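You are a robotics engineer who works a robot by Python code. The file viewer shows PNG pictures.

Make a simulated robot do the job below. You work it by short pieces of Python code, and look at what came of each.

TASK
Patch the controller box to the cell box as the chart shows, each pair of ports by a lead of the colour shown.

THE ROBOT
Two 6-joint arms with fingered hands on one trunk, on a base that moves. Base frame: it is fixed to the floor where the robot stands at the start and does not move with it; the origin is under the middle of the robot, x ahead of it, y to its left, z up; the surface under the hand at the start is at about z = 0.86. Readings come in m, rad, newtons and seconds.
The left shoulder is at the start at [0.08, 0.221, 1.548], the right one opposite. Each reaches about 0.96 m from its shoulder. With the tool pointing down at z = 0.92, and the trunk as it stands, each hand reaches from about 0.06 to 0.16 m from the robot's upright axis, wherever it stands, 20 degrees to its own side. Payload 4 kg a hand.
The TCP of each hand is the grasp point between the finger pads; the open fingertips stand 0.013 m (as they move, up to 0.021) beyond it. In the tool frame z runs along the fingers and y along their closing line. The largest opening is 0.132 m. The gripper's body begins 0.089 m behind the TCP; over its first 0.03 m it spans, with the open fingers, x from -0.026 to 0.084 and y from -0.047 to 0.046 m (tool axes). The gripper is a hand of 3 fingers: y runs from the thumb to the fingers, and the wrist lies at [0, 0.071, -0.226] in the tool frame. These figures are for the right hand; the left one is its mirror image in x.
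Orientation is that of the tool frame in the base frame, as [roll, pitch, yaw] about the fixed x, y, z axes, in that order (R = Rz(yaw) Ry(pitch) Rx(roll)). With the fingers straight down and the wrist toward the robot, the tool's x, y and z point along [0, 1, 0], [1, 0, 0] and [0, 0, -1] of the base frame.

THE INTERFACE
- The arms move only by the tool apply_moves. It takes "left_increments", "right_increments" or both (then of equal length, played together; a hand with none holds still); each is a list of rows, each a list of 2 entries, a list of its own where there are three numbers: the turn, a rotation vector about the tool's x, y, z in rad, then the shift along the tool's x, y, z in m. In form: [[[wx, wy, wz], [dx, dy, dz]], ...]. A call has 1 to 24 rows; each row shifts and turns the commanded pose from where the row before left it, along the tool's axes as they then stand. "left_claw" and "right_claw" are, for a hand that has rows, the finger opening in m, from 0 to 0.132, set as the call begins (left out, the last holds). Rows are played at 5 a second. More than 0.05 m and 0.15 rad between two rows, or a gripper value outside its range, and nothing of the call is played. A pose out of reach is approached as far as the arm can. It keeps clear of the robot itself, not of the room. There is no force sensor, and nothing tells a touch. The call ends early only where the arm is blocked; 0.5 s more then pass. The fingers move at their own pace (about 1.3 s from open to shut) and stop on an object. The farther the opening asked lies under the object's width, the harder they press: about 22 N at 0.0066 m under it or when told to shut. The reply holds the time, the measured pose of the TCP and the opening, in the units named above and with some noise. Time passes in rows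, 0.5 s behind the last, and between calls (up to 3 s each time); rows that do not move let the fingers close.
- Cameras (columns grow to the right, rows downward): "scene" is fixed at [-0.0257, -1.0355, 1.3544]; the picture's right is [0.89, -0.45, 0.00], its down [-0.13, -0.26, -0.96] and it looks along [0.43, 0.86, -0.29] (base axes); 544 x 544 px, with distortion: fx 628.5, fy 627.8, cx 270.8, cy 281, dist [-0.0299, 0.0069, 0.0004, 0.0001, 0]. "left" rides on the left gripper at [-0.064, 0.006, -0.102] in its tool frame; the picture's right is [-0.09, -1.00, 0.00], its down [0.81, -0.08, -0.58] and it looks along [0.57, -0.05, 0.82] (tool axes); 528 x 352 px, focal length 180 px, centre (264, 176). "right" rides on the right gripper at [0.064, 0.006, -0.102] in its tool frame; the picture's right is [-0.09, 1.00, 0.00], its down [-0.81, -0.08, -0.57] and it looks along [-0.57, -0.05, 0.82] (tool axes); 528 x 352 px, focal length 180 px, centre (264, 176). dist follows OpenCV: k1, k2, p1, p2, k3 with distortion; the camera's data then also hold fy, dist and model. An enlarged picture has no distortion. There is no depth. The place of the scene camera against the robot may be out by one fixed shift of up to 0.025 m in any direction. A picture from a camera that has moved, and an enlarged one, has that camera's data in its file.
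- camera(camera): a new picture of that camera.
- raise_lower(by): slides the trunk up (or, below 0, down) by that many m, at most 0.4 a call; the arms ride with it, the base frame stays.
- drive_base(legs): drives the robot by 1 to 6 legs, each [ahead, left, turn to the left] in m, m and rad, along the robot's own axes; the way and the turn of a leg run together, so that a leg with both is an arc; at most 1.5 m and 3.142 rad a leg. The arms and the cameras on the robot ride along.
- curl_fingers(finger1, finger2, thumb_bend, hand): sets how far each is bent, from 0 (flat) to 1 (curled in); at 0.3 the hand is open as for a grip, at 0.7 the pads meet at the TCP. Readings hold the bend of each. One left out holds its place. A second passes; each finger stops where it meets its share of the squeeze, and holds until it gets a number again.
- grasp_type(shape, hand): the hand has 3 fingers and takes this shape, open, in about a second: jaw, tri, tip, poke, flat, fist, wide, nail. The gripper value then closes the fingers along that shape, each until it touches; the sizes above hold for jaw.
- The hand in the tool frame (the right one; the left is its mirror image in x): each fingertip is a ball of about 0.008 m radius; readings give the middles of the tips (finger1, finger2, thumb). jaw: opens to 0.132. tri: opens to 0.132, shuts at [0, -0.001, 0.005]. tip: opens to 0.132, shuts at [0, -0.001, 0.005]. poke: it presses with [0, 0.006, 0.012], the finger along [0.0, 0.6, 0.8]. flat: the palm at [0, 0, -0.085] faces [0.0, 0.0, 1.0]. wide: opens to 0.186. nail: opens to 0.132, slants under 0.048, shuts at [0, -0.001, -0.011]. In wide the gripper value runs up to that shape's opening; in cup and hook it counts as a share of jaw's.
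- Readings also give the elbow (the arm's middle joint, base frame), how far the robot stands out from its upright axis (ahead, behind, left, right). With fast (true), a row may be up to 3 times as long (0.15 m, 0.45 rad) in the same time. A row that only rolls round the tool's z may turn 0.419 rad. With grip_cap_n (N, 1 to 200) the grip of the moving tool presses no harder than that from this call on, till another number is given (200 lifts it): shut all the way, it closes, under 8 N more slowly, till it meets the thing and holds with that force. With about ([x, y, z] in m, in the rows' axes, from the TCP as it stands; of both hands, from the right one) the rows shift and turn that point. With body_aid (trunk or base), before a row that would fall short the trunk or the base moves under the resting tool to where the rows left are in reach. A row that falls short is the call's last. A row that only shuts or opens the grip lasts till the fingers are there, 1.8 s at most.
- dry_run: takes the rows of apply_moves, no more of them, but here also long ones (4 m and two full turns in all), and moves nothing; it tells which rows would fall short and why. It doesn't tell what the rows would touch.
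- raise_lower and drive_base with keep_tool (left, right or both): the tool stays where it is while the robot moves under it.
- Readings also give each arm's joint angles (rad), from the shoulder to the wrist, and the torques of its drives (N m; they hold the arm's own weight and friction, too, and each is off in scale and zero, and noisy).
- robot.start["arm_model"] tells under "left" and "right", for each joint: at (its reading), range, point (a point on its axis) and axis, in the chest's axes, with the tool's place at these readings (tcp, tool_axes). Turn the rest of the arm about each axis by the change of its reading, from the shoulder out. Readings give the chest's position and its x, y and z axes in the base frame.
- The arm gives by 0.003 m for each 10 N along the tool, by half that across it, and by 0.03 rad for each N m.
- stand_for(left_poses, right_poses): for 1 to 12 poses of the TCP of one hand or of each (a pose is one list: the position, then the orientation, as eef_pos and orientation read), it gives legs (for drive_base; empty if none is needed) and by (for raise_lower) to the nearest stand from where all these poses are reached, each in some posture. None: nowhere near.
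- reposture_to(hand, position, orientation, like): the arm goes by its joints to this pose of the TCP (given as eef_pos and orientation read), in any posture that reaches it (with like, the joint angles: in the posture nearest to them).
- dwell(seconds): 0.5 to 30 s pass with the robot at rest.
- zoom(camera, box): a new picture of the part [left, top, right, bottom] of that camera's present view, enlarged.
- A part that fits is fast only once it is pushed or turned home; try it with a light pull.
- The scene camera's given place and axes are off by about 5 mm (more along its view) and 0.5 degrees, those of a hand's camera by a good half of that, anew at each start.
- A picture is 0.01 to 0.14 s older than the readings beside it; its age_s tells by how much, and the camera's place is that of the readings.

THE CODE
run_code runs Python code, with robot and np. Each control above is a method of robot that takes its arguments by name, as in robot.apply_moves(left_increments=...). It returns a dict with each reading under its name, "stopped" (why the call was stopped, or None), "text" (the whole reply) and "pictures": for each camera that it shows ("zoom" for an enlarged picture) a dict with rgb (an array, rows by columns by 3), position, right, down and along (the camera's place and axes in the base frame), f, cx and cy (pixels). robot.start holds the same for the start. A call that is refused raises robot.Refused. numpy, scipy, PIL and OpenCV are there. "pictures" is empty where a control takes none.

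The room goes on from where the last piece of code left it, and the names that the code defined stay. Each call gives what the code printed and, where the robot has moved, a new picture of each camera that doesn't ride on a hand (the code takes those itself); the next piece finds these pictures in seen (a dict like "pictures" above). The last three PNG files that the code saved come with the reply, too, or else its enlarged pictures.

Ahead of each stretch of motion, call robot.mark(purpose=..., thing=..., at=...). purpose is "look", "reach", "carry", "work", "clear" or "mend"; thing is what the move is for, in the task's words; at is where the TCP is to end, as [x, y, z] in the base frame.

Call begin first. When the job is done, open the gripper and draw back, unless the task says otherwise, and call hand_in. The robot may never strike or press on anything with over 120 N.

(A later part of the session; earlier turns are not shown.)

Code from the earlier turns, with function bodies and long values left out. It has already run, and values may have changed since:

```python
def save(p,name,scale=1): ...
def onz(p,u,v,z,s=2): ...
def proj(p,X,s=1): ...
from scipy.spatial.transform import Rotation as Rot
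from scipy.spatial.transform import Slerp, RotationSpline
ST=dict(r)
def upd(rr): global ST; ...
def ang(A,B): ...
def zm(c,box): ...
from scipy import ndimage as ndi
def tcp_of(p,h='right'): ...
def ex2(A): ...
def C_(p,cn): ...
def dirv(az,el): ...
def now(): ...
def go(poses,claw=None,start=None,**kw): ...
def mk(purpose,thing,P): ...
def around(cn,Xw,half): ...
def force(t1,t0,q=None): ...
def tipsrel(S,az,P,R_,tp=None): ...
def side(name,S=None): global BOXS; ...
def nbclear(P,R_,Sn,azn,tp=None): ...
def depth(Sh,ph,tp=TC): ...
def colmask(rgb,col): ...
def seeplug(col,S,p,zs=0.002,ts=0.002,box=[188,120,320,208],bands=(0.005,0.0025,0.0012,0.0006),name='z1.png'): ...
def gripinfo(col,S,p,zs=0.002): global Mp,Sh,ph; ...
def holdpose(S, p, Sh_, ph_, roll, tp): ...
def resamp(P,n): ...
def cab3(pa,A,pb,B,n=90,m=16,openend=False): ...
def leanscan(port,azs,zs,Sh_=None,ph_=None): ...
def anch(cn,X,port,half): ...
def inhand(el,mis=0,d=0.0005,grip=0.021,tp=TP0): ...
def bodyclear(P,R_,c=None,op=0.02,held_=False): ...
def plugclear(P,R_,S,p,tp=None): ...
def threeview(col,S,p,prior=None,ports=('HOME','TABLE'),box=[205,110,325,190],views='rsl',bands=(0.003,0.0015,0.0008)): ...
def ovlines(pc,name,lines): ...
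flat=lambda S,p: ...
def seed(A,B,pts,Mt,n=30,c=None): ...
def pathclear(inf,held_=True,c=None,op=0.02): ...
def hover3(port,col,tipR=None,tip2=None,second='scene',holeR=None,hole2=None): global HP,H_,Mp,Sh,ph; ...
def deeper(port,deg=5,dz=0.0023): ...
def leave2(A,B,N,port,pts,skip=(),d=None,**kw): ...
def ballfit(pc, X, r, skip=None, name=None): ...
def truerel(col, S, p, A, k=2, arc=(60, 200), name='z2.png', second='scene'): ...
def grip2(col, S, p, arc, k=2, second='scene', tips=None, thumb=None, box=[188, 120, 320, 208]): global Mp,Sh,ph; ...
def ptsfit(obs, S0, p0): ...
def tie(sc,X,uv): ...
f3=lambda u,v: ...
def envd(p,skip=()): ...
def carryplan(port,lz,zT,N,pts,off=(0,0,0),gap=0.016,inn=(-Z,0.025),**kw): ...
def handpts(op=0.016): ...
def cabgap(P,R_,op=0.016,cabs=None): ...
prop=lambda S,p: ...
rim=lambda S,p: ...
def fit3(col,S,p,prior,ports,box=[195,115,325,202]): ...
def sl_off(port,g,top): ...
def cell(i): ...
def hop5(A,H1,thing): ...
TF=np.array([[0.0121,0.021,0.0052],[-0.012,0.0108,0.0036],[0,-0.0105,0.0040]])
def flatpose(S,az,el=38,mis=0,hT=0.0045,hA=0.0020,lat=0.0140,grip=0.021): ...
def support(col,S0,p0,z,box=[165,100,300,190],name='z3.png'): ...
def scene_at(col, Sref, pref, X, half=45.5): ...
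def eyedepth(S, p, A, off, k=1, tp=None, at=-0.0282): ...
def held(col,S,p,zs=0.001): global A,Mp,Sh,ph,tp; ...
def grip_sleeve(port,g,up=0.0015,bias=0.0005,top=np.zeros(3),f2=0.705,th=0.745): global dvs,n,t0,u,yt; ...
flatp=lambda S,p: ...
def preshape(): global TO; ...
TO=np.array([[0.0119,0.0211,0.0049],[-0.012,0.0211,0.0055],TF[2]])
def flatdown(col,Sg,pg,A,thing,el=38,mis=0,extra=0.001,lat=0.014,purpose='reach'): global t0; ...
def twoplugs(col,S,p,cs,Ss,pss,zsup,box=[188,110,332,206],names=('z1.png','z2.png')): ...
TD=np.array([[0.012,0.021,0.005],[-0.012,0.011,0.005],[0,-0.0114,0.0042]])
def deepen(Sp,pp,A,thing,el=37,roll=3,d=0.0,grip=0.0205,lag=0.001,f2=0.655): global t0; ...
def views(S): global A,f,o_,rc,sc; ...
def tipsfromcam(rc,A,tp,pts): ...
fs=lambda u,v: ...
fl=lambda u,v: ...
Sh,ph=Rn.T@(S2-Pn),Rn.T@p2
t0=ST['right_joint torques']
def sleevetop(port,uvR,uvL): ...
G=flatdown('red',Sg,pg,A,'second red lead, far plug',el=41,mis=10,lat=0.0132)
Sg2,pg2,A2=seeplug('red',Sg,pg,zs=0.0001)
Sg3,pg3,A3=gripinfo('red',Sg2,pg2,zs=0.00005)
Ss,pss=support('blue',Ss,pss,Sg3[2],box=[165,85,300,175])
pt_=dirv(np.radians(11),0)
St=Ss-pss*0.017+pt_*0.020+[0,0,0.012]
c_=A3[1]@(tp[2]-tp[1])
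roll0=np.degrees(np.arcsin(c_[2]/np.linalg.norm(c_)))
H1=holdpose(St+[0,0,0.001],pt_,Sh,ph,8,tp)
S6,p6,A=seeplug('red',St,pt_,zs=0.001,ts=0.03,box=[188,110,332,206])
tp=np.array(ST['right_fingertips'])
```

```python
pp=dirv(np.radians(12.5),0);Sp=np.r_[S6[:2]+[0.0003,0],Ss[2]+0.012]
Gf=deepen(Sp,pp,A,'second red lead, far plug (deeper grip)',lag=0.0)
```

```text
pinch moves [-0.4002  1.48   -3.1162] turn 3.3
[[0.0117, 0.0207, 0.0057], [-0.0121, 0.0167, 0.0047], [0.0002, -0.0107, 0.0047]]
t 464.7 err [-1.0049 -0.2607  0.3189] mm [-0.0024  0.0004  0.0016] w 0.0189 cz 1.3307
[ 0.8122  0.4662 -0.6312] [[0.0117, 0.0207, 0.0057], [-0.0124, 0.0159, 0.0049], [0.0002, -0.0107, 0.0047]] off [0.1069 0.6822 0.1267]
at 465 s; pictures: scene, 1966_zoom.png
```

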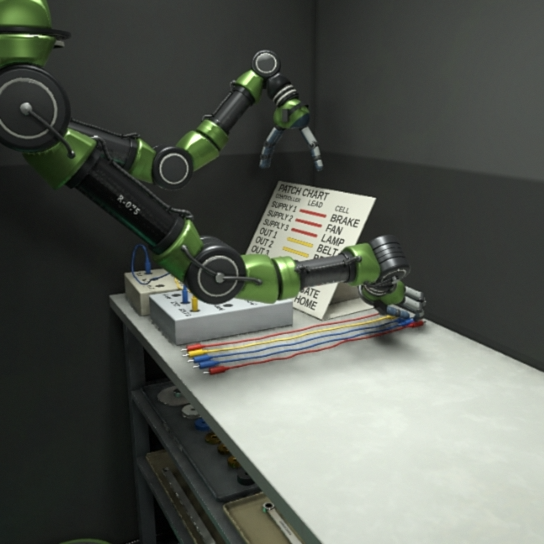

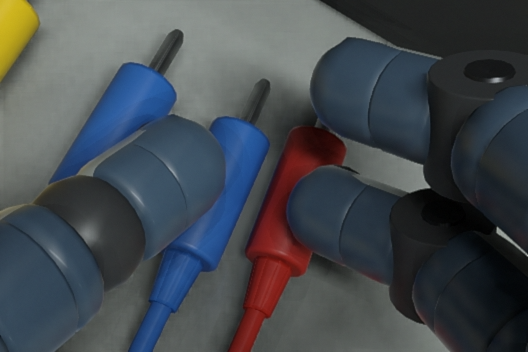

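```python
S7,p7,A=seeplug('red',Sp,pp,zs=0.0005,ts=0.005,box=[188,110,332,206],name='z3.png');print(np.round(depth(A[1].T@(S7-A[0]),A[1].T@p7,TD),1),(A[0]-Gf[0])*1e3,ST['right_fingertips']);views(Sp-pp*0.015)
```

```text
S [ 0.8591 -0.0246  0.8756] az 4.6 tilt -0.5 misfit [0.373] shift [] bleed [-2.5]
[ 2.7 20.1 37.4] [0.1069 0.6822 0.1267] [[0.0117, 0.0207, 0.0057], [-0.0124, 0.0159, 0.0049], [0.0002, -0.0107, 0.0047]]
at 465 s; pictures: z3.png, z1.png, z2.png
```

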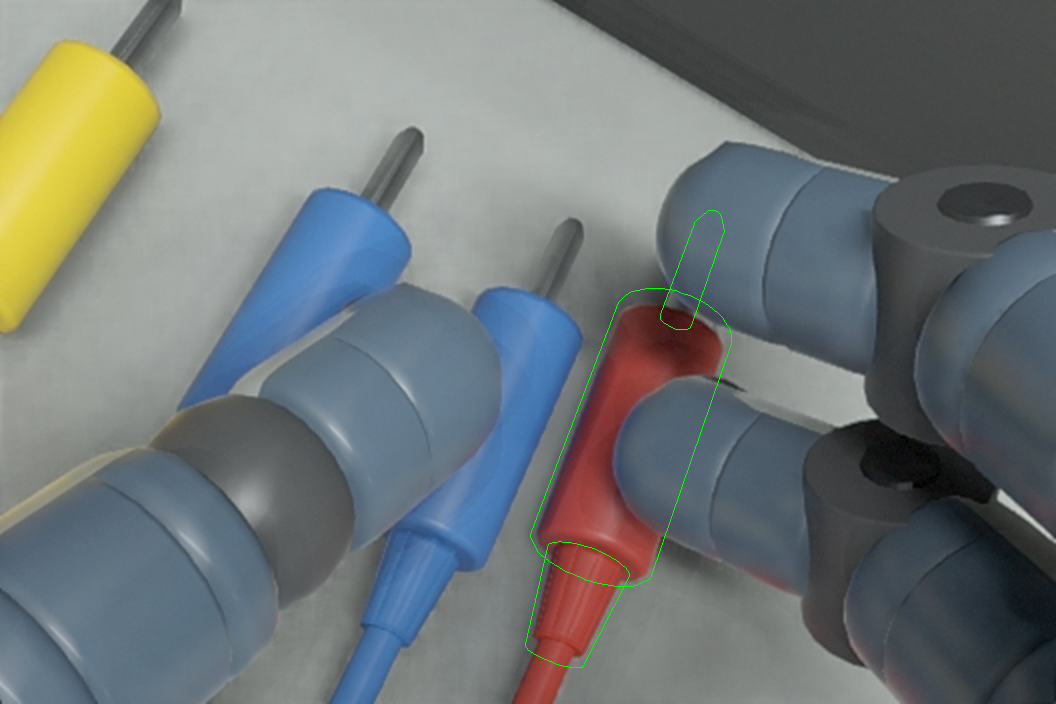

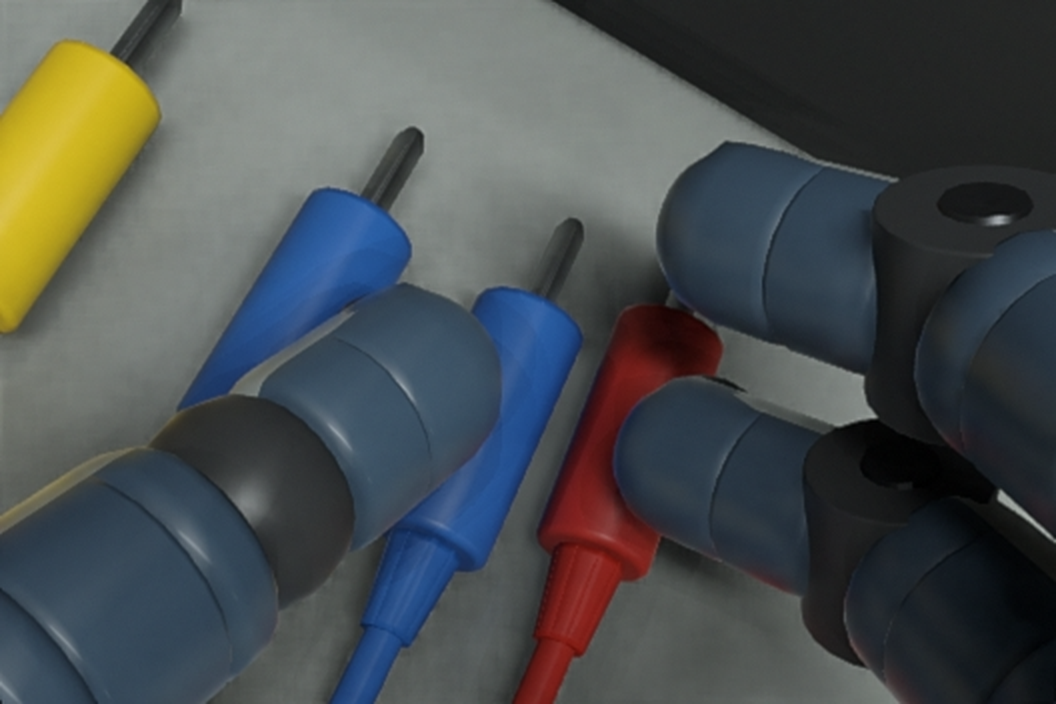

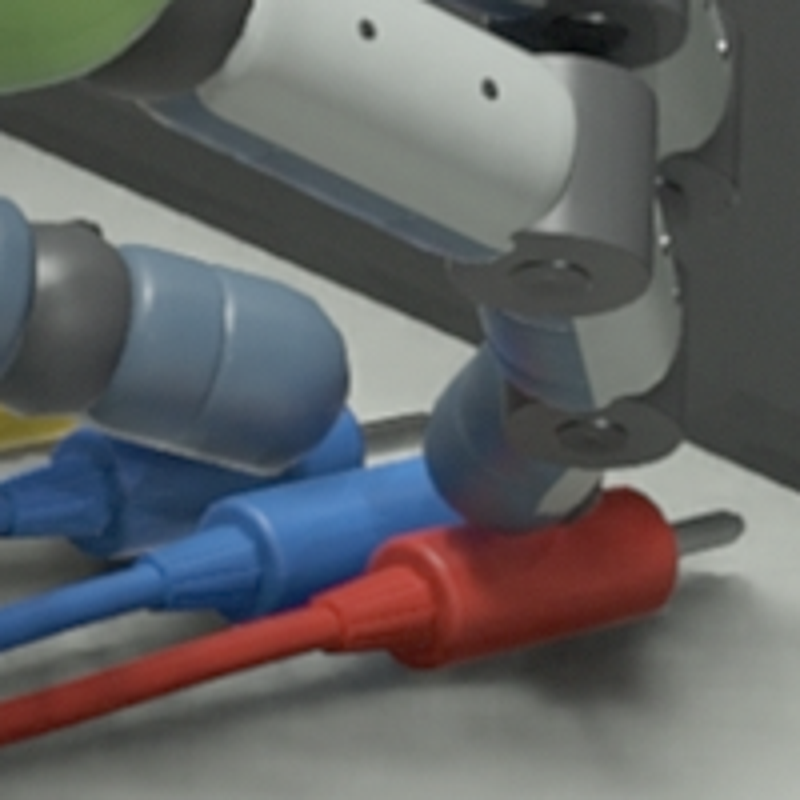

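```python
z_=zm('right',[150,100,350,330]);rc=C_(z_,'right');A=tcp_of(z_);save(z_,'z3.png',2)
Sr,pr=support('red',np.array([0.862,-0.028,0.8667]),dirv(0.1,0),0.8667,box=[188,110,332,206],name='z1.png')
Sb,pb=support('blue',np.array([0.8555,-0.012,0.8667]),dirv(0.05,0),0.8667,box=[188,110,332,206],name='z2.png')
def cordpts(rc,col,z=0.8635,xs=np.arange(0.70,0.825,0.01),yr=(-0.07,0.03)):
    M=colmask(rc['rgb'],col).astype(np.float32);ys=np.arange(*yr,0.0003);out=[]
    for x in xs:
        uv=proj(rc,np.stack([0*ys+x,ys,0*ys+z],1));s=ndi.map_coordinates(M,[uv[:,1],uv[:,0]],order=1)>0.5;lab,n=ndi.label(s)
        out.append((round(float(x),3),[round(float(ys[lab==k].mean()),4) for k in range(1,n+1) if (lab==k).sum()>5]))
    return out
rf=C_(robot.camera(camera='right')['pictures']['right'],'right')
for a,b in zip(cordpts(rf,'red',xs=np.arange(0.74,0.825,0.01)),cordpts(rf,'blue',xs=np.arange(0.74,0.825,0.01))): print(a,b[1])
```

```text
S [ 0.8627 -0.0262  0.8668] az 4.7 tilt 0.0 misfit [0.102] shift [] bleed [-0.3]
S [ 0.8558 -0.0119  0.8668] az 2.2 tilt 0.0 misfit [0.106] shift [] bleed [-0.3]
(0.74, []) []
(0.75, []) []
(0.76, []) []
(0.77, []) []
(0.78, []) []
(0.79, []) []
(0.8, []) []
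(0.81, []) []
(0.82, []) []
at 465 s; pictures: z3.png, z1.png, z2.png
```

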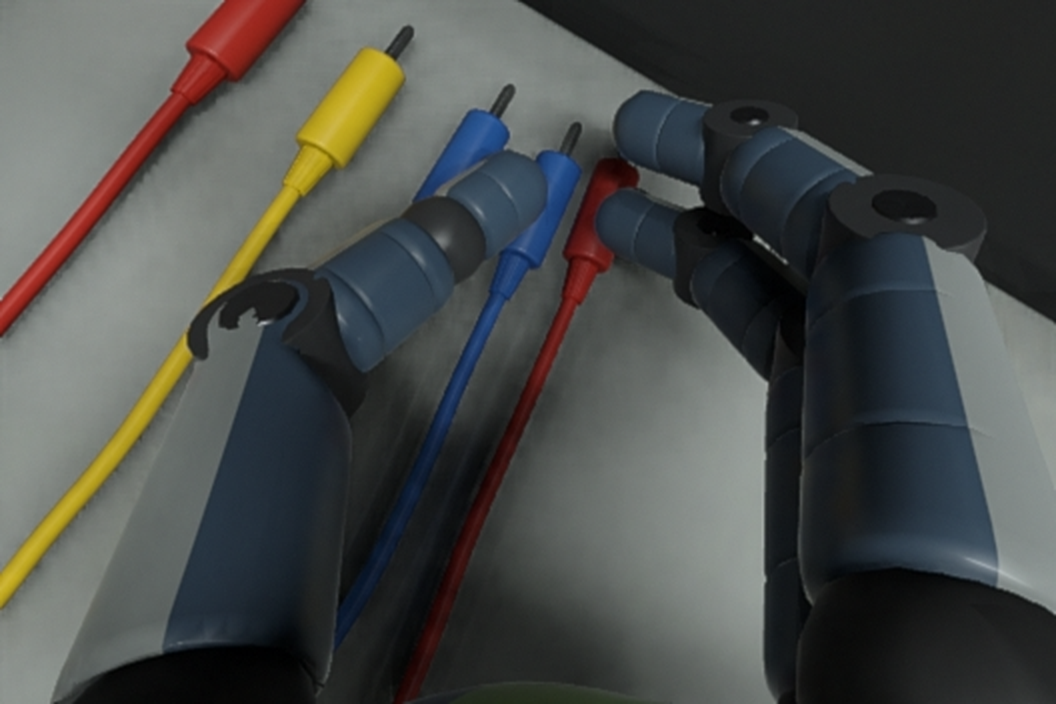

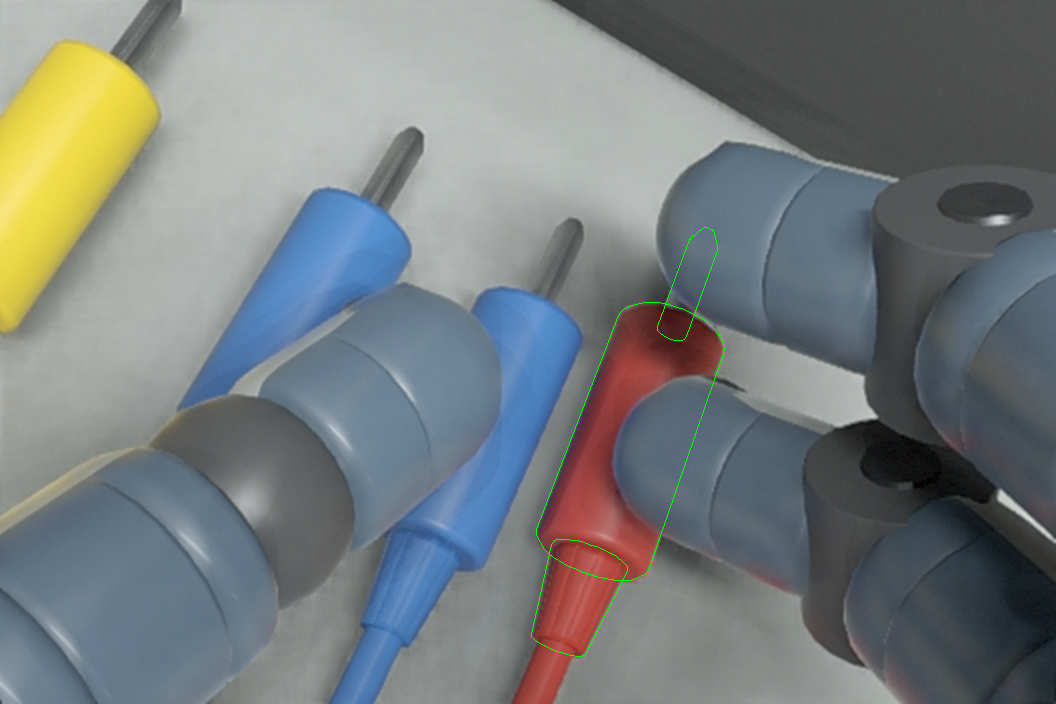

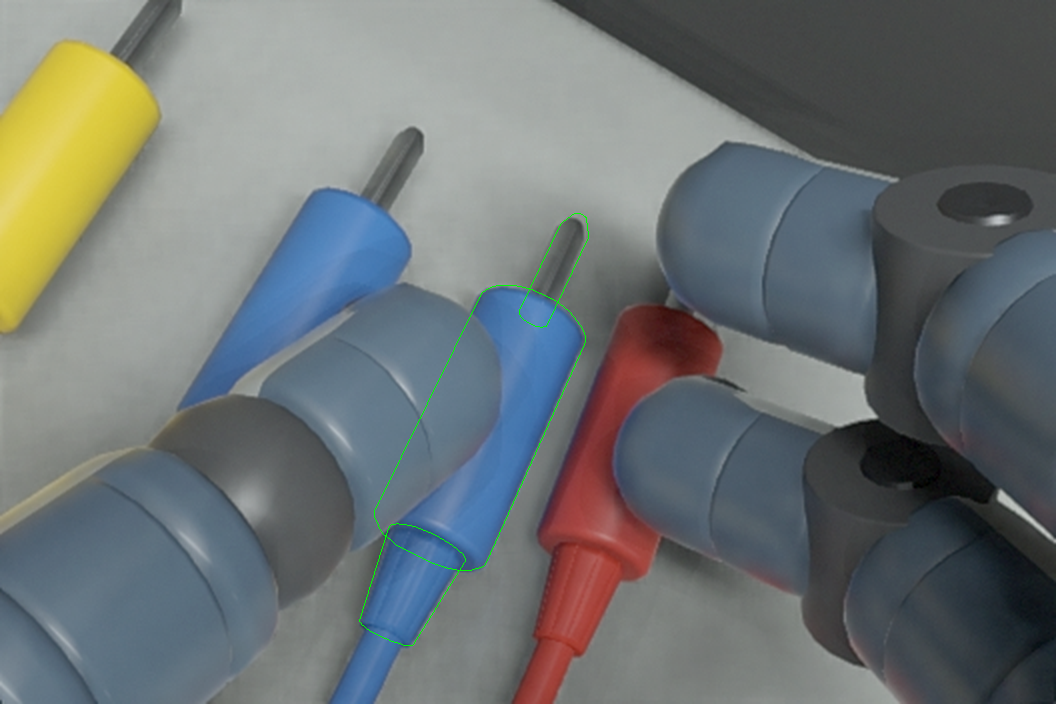

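```python
rc=C_(z_,'right')
cb=np.array([onz(rc,*q,z) for q,z in zip([(500,300),(470,360),(430,450),(395,530),(345,630)],(0.866,0.865,0.864,0.863,0.863))])
cr=np.array([onz(rc,*q,z) for q,z in zip([(572,305),(540,375),(500,465),(465,545),(405,700)],(0.866,0.865,0.864,0.863,0.863))])
print(np.round(cb,4).tolist(),np.round(cr,4).tolist())
S2b,p2b=support('blue',np.array([0.857,0.012,0.8667]),dirv(0.0,0),0.8667,box=[188,110,332,206],name='z2.png')
zs_=around('scene',np.array([0.70,-0.02,0.865]),110);save(zs_,'z1.png',2)
print(A[0]+np.array(ST['right_fingertips'])@A[1].T)
```

```text
[[0.8169, -0.014, 0.866], [0.8017, -0.0142, 0.865], [0.7814, -0.0155, 0.864], [0.7649, -0.0166, 0.863], [0.7462, -0.0167, 0.863]] [[0.824, -0.0302, 0.866], [0.8058, -0.0304, 0.865], [0.7846, -0.0308, 0.864], [0.7676, -0.0313, 0.863], [0.7396, -0.0332, 0.863]]
S [0.8554 0.0089 0.8667] az 0.3 tilt 0.0 misfit [0.037] shift [] bleed [0.1]
[[ 0.8562 -0.0221  0.8983]
 [ 0.8429 -0.0314  0.8798]
 [ 0.8362 -0.0027  0.8797]]
at 465 s; pictures: z2.png, z1.png
```

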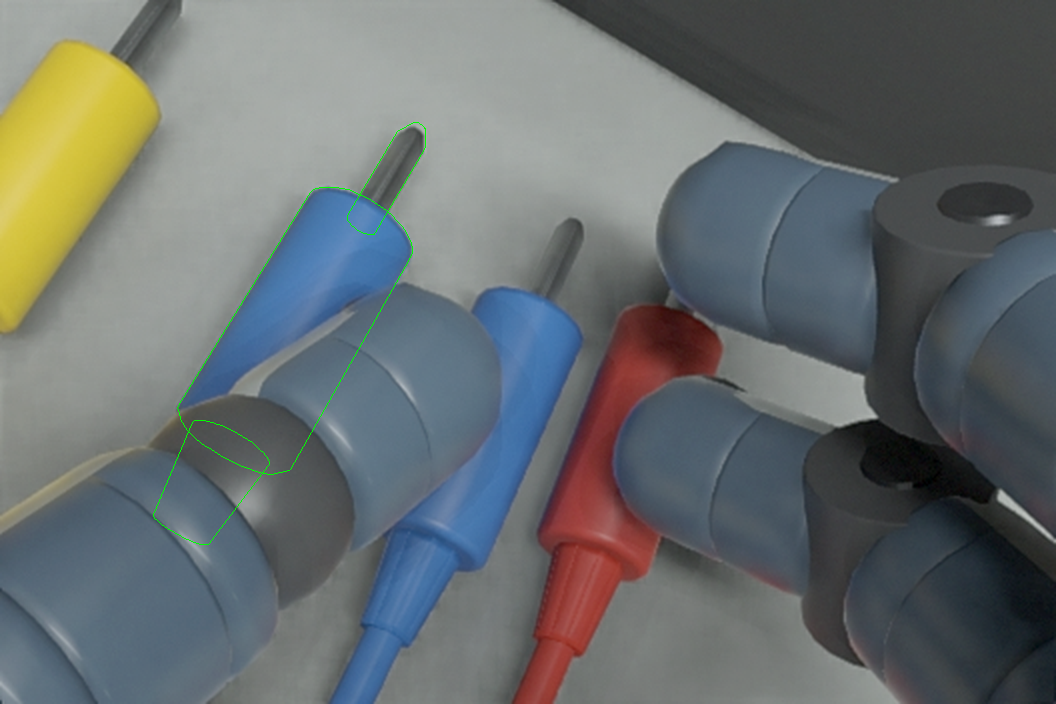

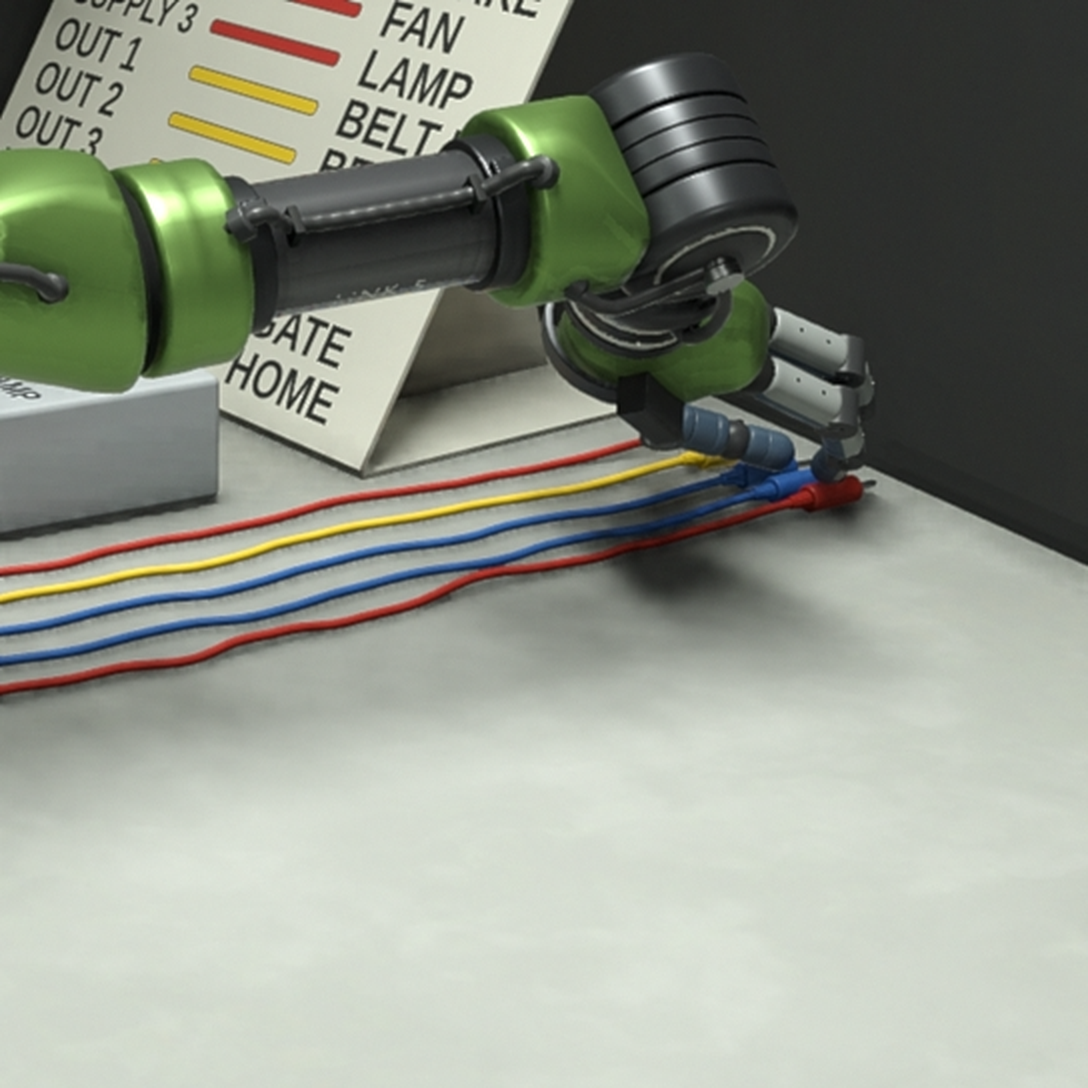

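```python
def thumbpath(pts,R0,R1,us):
    sl=Slerp([0,1],Rot.from_matrix([R0,R1]));return [(np.array(X)-R_@TO[2],R_) for X,R_ in zip(pts,sl(us).as_matrix())]
G=flatpose(np.array([0.861,-0.043,0.8667]),np.radians(10),41,3,hT=0.0042,hA=0.0021,lat=0.0145);TG=G[0]+G[1]@TF[2];print(TG,nbclear(*G,Sb,0.04))
mk('mend','second red lead, far plug that rolled off',G[0]);preshape();A=now()
pts=[(0.830,-0.007,0.8845),(0.814,-0.019,0.8835),(0.803,-0.0228,0.877),(0.801,-0.0238,0.8712),(0.803,-0.028,0.8706),(0.811,-0.032,0.8706),(0.824,-0.0335,0.8706),(TG[0],TG[1]-0.0005,0.8703)]
ps=thumbpath(pts,A[1],G[1],[0.2,0.6,1,1,1,1,1,1]);print([nbclear(*p_,Sb,0.04)[1] for p_ in ps],[nbclear(*p_,S2b,0.0)[1] for p_ in ps]);t0=ST['right_joint torques']
go(ps,start=A);print(force(ST['right_joint torques'],t0))
```

```text
[ 0.8371 -0.0324  0.8709] [37.3, 0.3]
[[0.0117, 0.0207, 0.0057], [-0.0114, 0.0208, 0.0053], [0.0002, -0.0107, 0.0047]]
[3.5, 5.4, 1.9, -2.9, -1.6, 0.9, 2.4, 0.6] [7.8, 16.6, 16.0, 13.4, 16.4, 19.6, 20.8, 20.0]
t 467.8 err [-0.8004 -0.0837  0.9792] mm [ 0.0055 -0.0025  0.0041] w 0.0185 cz 1.3307
[ 0.0332  0.318  -0.0596]
at 468 s; pictures: scene, 1980_zoom.png
```

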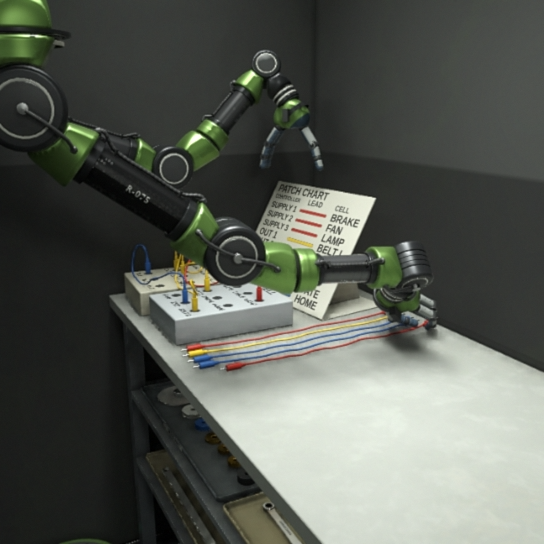

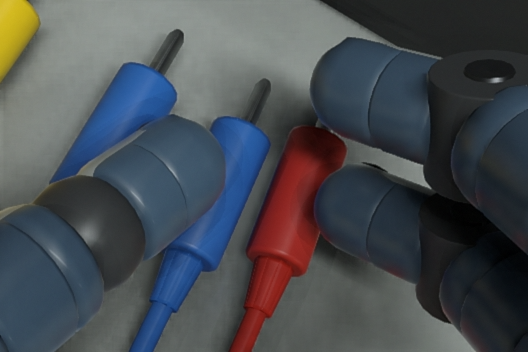

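```python
save(zm('right',[165,85,335,215]),'z3.png',2)
Sg2,pg2,A2=seeplug('red',np.array([0.861,-0.044,0.8667]),dirv(0.15,0),zs=0.0001,bands=(0.008,0.005,0.0025,0.0012,0.0006));print(tipsrel(Sg2,np.arctan2(pg2[1],pg2[0]),*A2).tolist(),ST['right_fingertips']);zA=side('z2.png',Sg2+[-0.015,0.005,0.008])
```

```text
S [ 0.8967 -0.0295  0.8668] az 8.9 tilt -0.1 misfit [0.128] shift [] bleed [0.3]
[[39.5, -14.8, 20.6], [51.9, -25.9, 4.5], [58.9, 6.9, 4.0]] [[0.0117, 0.0207, 0.0057], [-0.0114, 0.0208, 0.0053], [0.0005, -0.0106, 0.0034]]
at 468 s; pictures: z3.png, z1.png, z2.png
```

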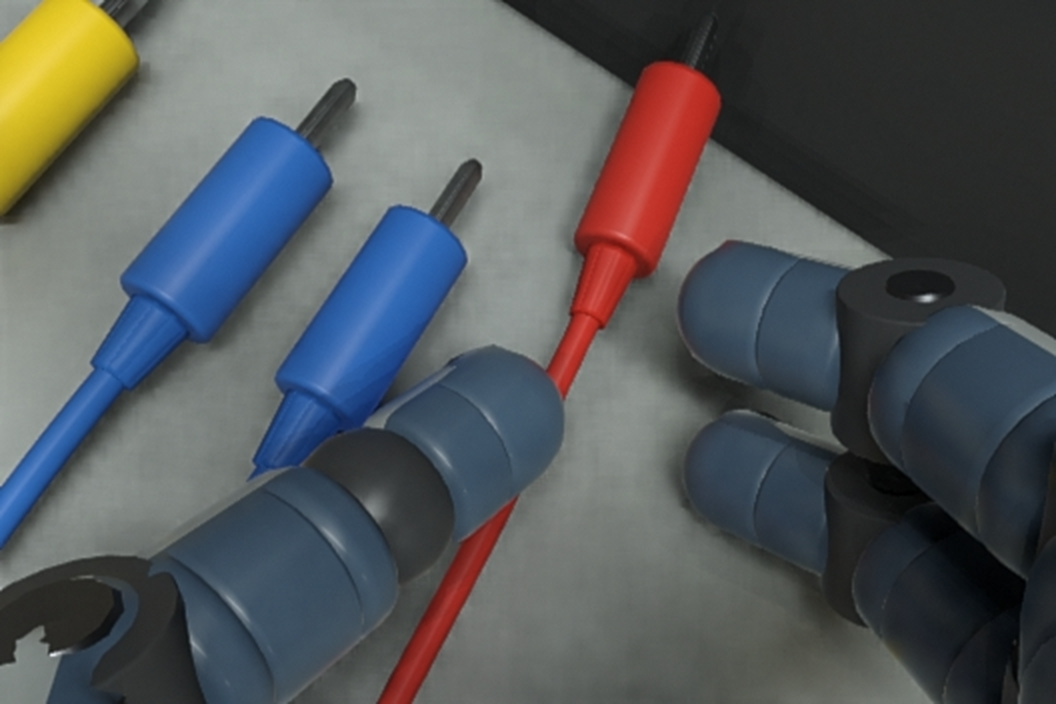

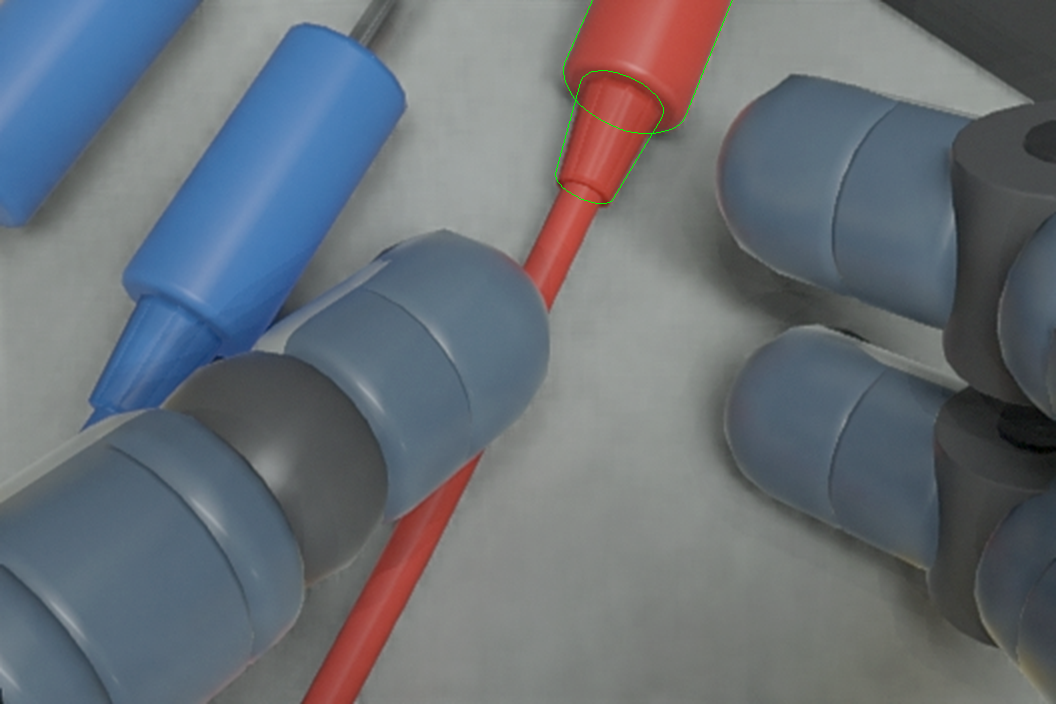

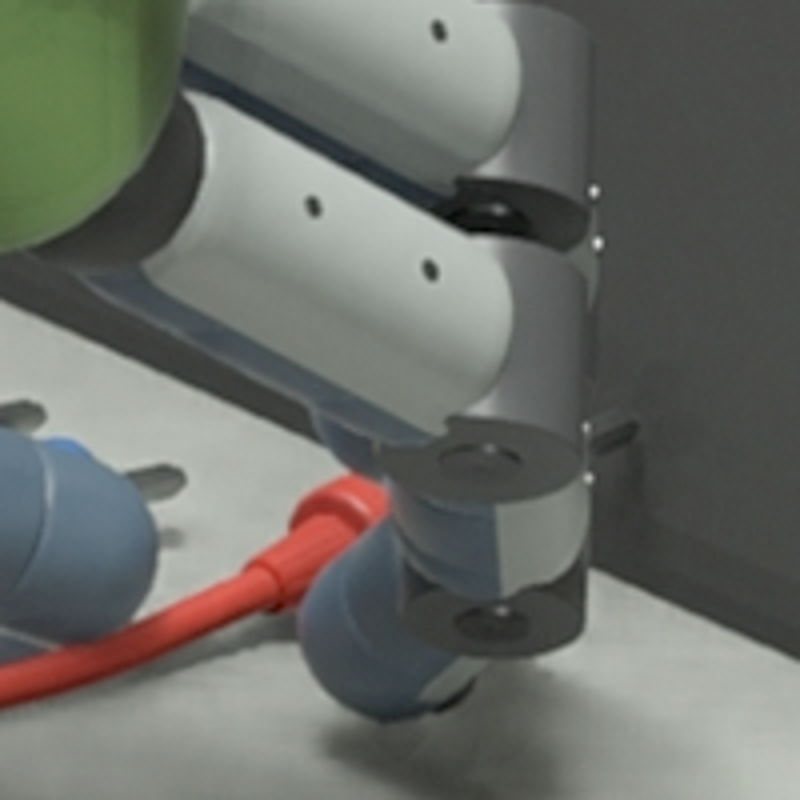

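```python
A=now();T0=A[0]+A[1]@TO[2];print(T0)
d=np.array([[-0.005,-0.002,-0.0003],[-0.016,-0.007,-0.0003],[-0.028,-0.012,-0.0003],[-0.034,-0.014,0.0],[-0.034,-0.012,0.006],[-0.027,-0.008,0.015],[-0.012,-0.003,0.018],[0.0,0.0,0.017]])
ps=[(A[0]+v,A[1]) for v in d];mk('mend','second red lead, slide it back',ps[-1][0]);go(ps,start=A)
```

```text
[ 0.8375 -0.0317  0.8709]
t 470.0 err [ 0.32   -1.2803 -1.2371] mm [ 0.0003 -0.0006  0.0015] w 0.0192 cz 1.3307
at 470 s; pictures: scene, 1987_zoom.png
```

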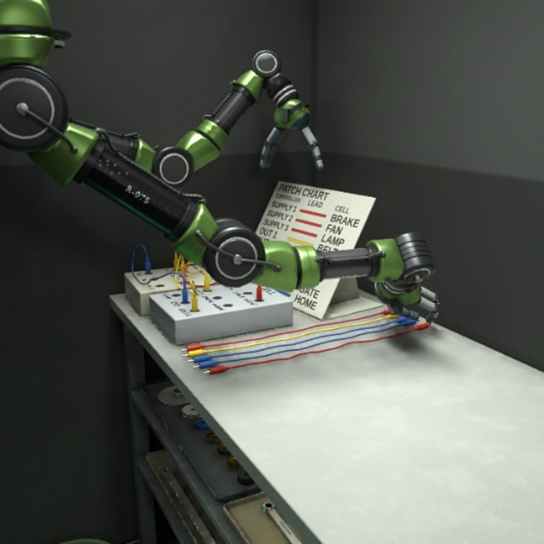

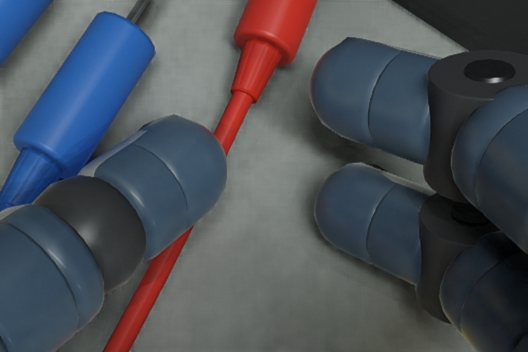

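```python
save(zm('right',[165,85,335,215]),'z3.png',2)
Sg,pg,A=seeplug('red',np.array([0.862,-0.043,0.8667]),dirv(0.15,0),zs=0.0001,bands=(0.008,0.005,0.0025,0.0012,0.0006));print(tipsrel(Sg,np.arctan2(pg[1],pg[0]),*A).tolist())
Ss,pss=support('blue',Sb,pb,Sg[2],name='z2.png');azs=np.arctan2(pss[1],pss[0]);azg=np.arctan2(pg[1],pg[0])
for mis in(0,4,8):
    G=flatpose(Sg,azg,41,mis,hT=0.0042,hA=0.0021);print(mis,nbclear(*G,Ss,azs),bodyclear(*G))
```

```text
S [ 0.8635 -0.0424  0.8668] az 9.1 tilt 0.1 misfit [0.124] shift [] bleed [0.3]
[[4.0, -7.6, 36.5], [16.4, -18.6, 20.5], [23.3, 14.2, 20.1]]
S [ 0.8555 -0.0111  0.8667] az 2.7 tilt -0.0 misfit [0.107] shift [] bleed [0.5]
0 [38.7, -1.5] ([0.15, 0.8, 0.0, 0.72, 0.81, -1.38, 0.39], 0.62, {'table': 1, 'back': 35})
4 [38.1, -0.3] ([0.16, 0.84, 0.0, 0.63, 0.82, -1.41, 0.29], 0.6, {'table': 1, 'back': 35})
8 [37.4, 0.9] ([0.17, 0.91, 0.0, 0.51, 0.83, -1.43, 0.19], 0.48, {'table': 1, 'back': 35})
at 470 s; pictures: z3.png, z1.png, z2.png
```

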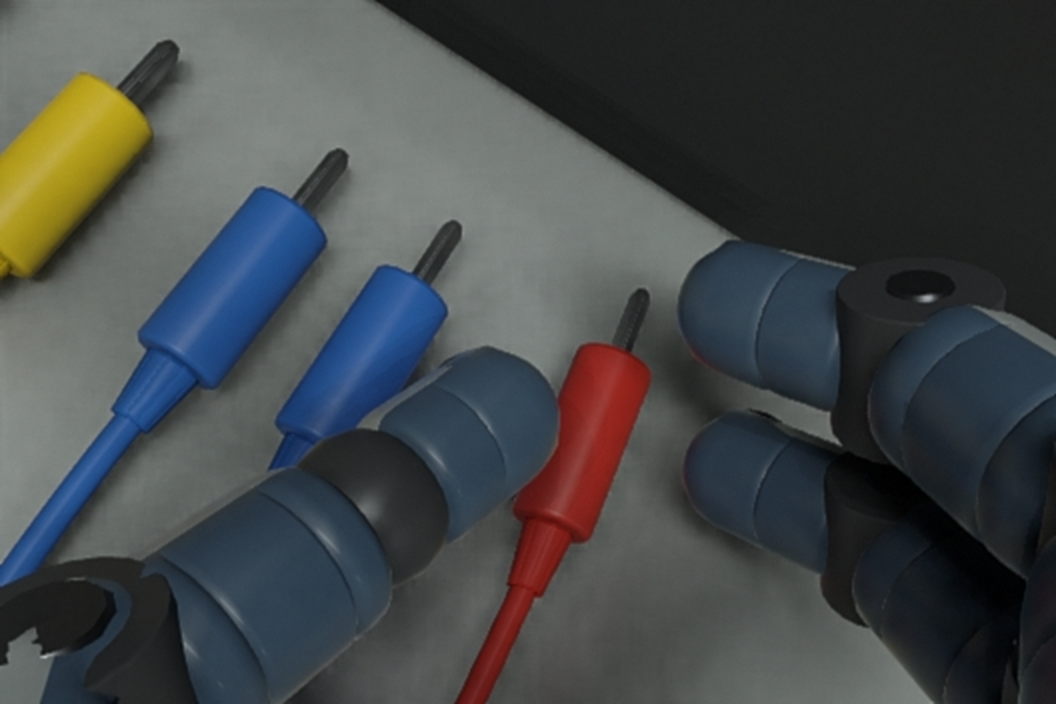

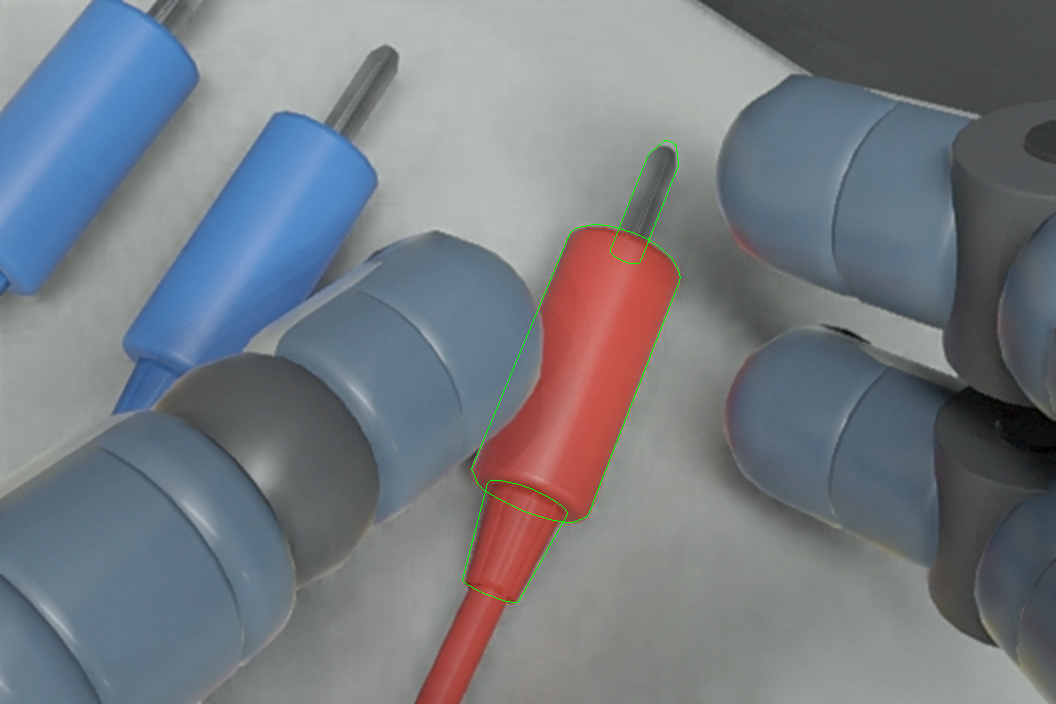

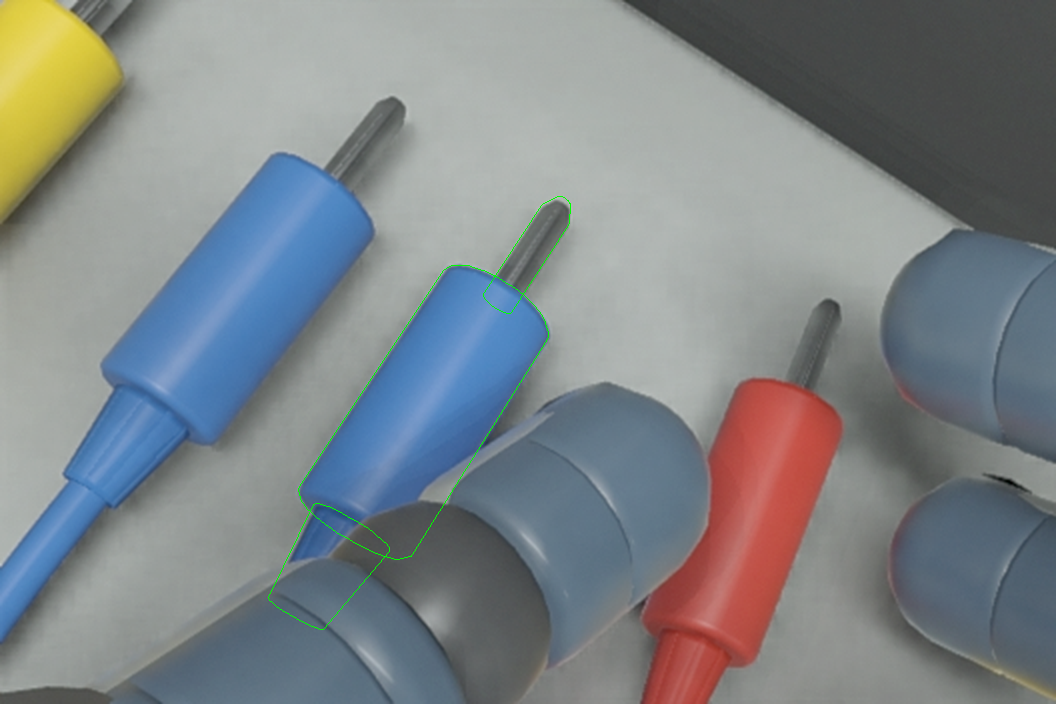

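```python
G=flatdown('red',Sg,pg,A,'second red lead, far plug',el=41,mis=6,lat=0.0135,purpose='mend')
Sg2,pg2,A2=seeplug('red',Sg,pg,zs=0.0001);tr=tipsrel(Sg2,np.arctan2(pg2[1],pg2[0]),*A2);print(tr.tolist())
if tr[2,2]<5 and tr[1,2]<4.5 and 18<tr[2,0]<26:
    r=upd(robot.curl_fingers(finger2=0.72,hand='right'));print(r['right_bend'])
```

```text
t 471.4 err [-1.057  -1.6194  0.9268] mm [ 0.0002 -0.0053 -0.0003] w 0.0192 cz 1.3307
[-1.4038 -0.6121  0.8398]
S [ 0.8631 -0.0455  0.8667] az 7.9 tilt 0.1 misfit [0.132] shift [] bleed [0.5]
[[2.4, -6.3, 20.1], [14.1, -18.0, 4.0], [22.7, 14.4, 3.4]]
[0.62, 0.69, 0.7]
at 473 s; pictures: scene, z1.png
```

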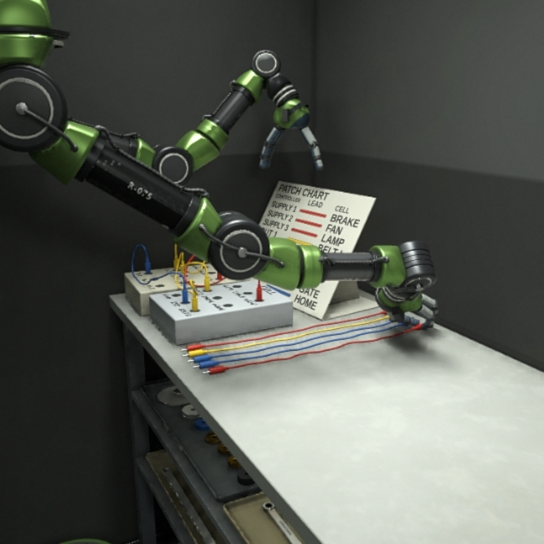

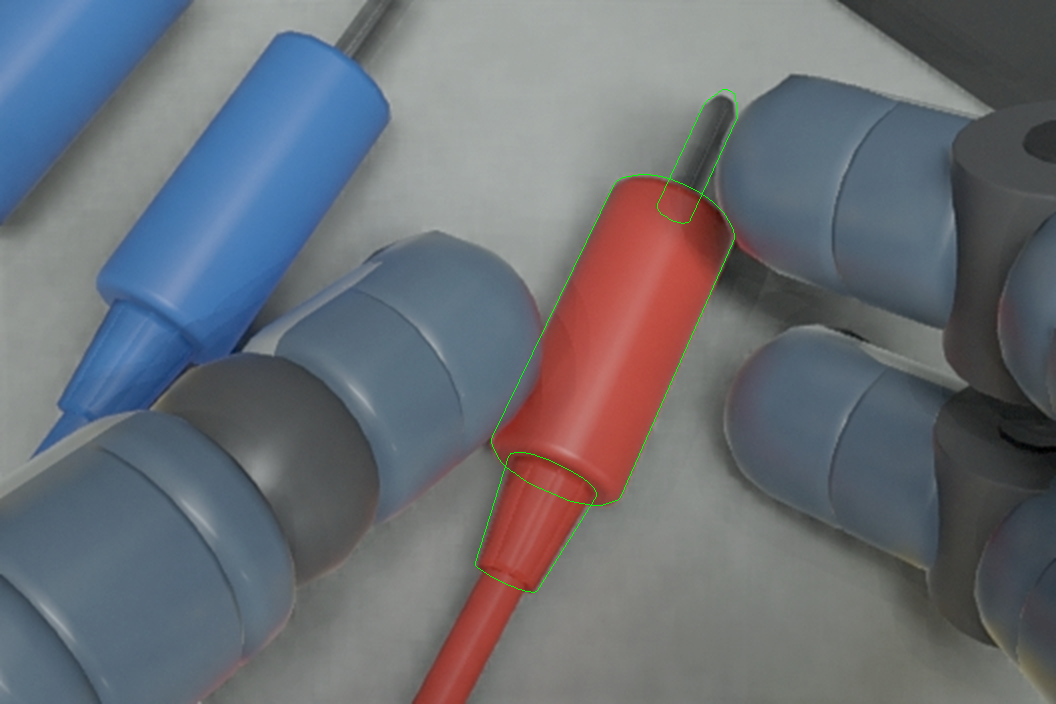

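```python
Sg3,pg3,A3=gripinfo('red',Sg2,pg2,zs=0.00005);tp=np.array(ST['right_fingertips']);print(tipsrel(Sg3,np.arctan2(pg3[1],pg3[0]),*A3,tp=tp).tolist(),force(ST['right_joint torques'],t0));zA=side('z2.png',Sg3+[-0.015,0.005,0.008])
Ss,pss=support('blue',Ss,pss,Sg3[2],box=[150,95,285,185]);print((A3[0]-G[0])*1e3)
```

```text
S [ 0.8614 -0.039   0.8668] az 17.0 tilt 0.3 misfit [0.096] shift [] bleed [0.1]
tips [[0.0117, 0.0207, 0.0057], [-0.0119, 0.0095, 0.0054], [-0.0001, -0.0095, 0.0045]] d,grip,angle [ 2.3 18.9 40.3] axial A-T 0.3 tip distance 22.4
[[2.1, -11.6, 20.4], [19.1, -11.4, 0.5], [18.8, 10.7, 3.8]] [-0.5024  0.133  -3.0262]
S [ 0.8559 -0.0116  0.8667] az 3.1 tilt -0.0 misfit [0.079] shift [] bleed [0.1]
[ 0.6022 -0.902  -0.5979]
at 473 s; pictures: z1.png, z2.png, z3.png
```

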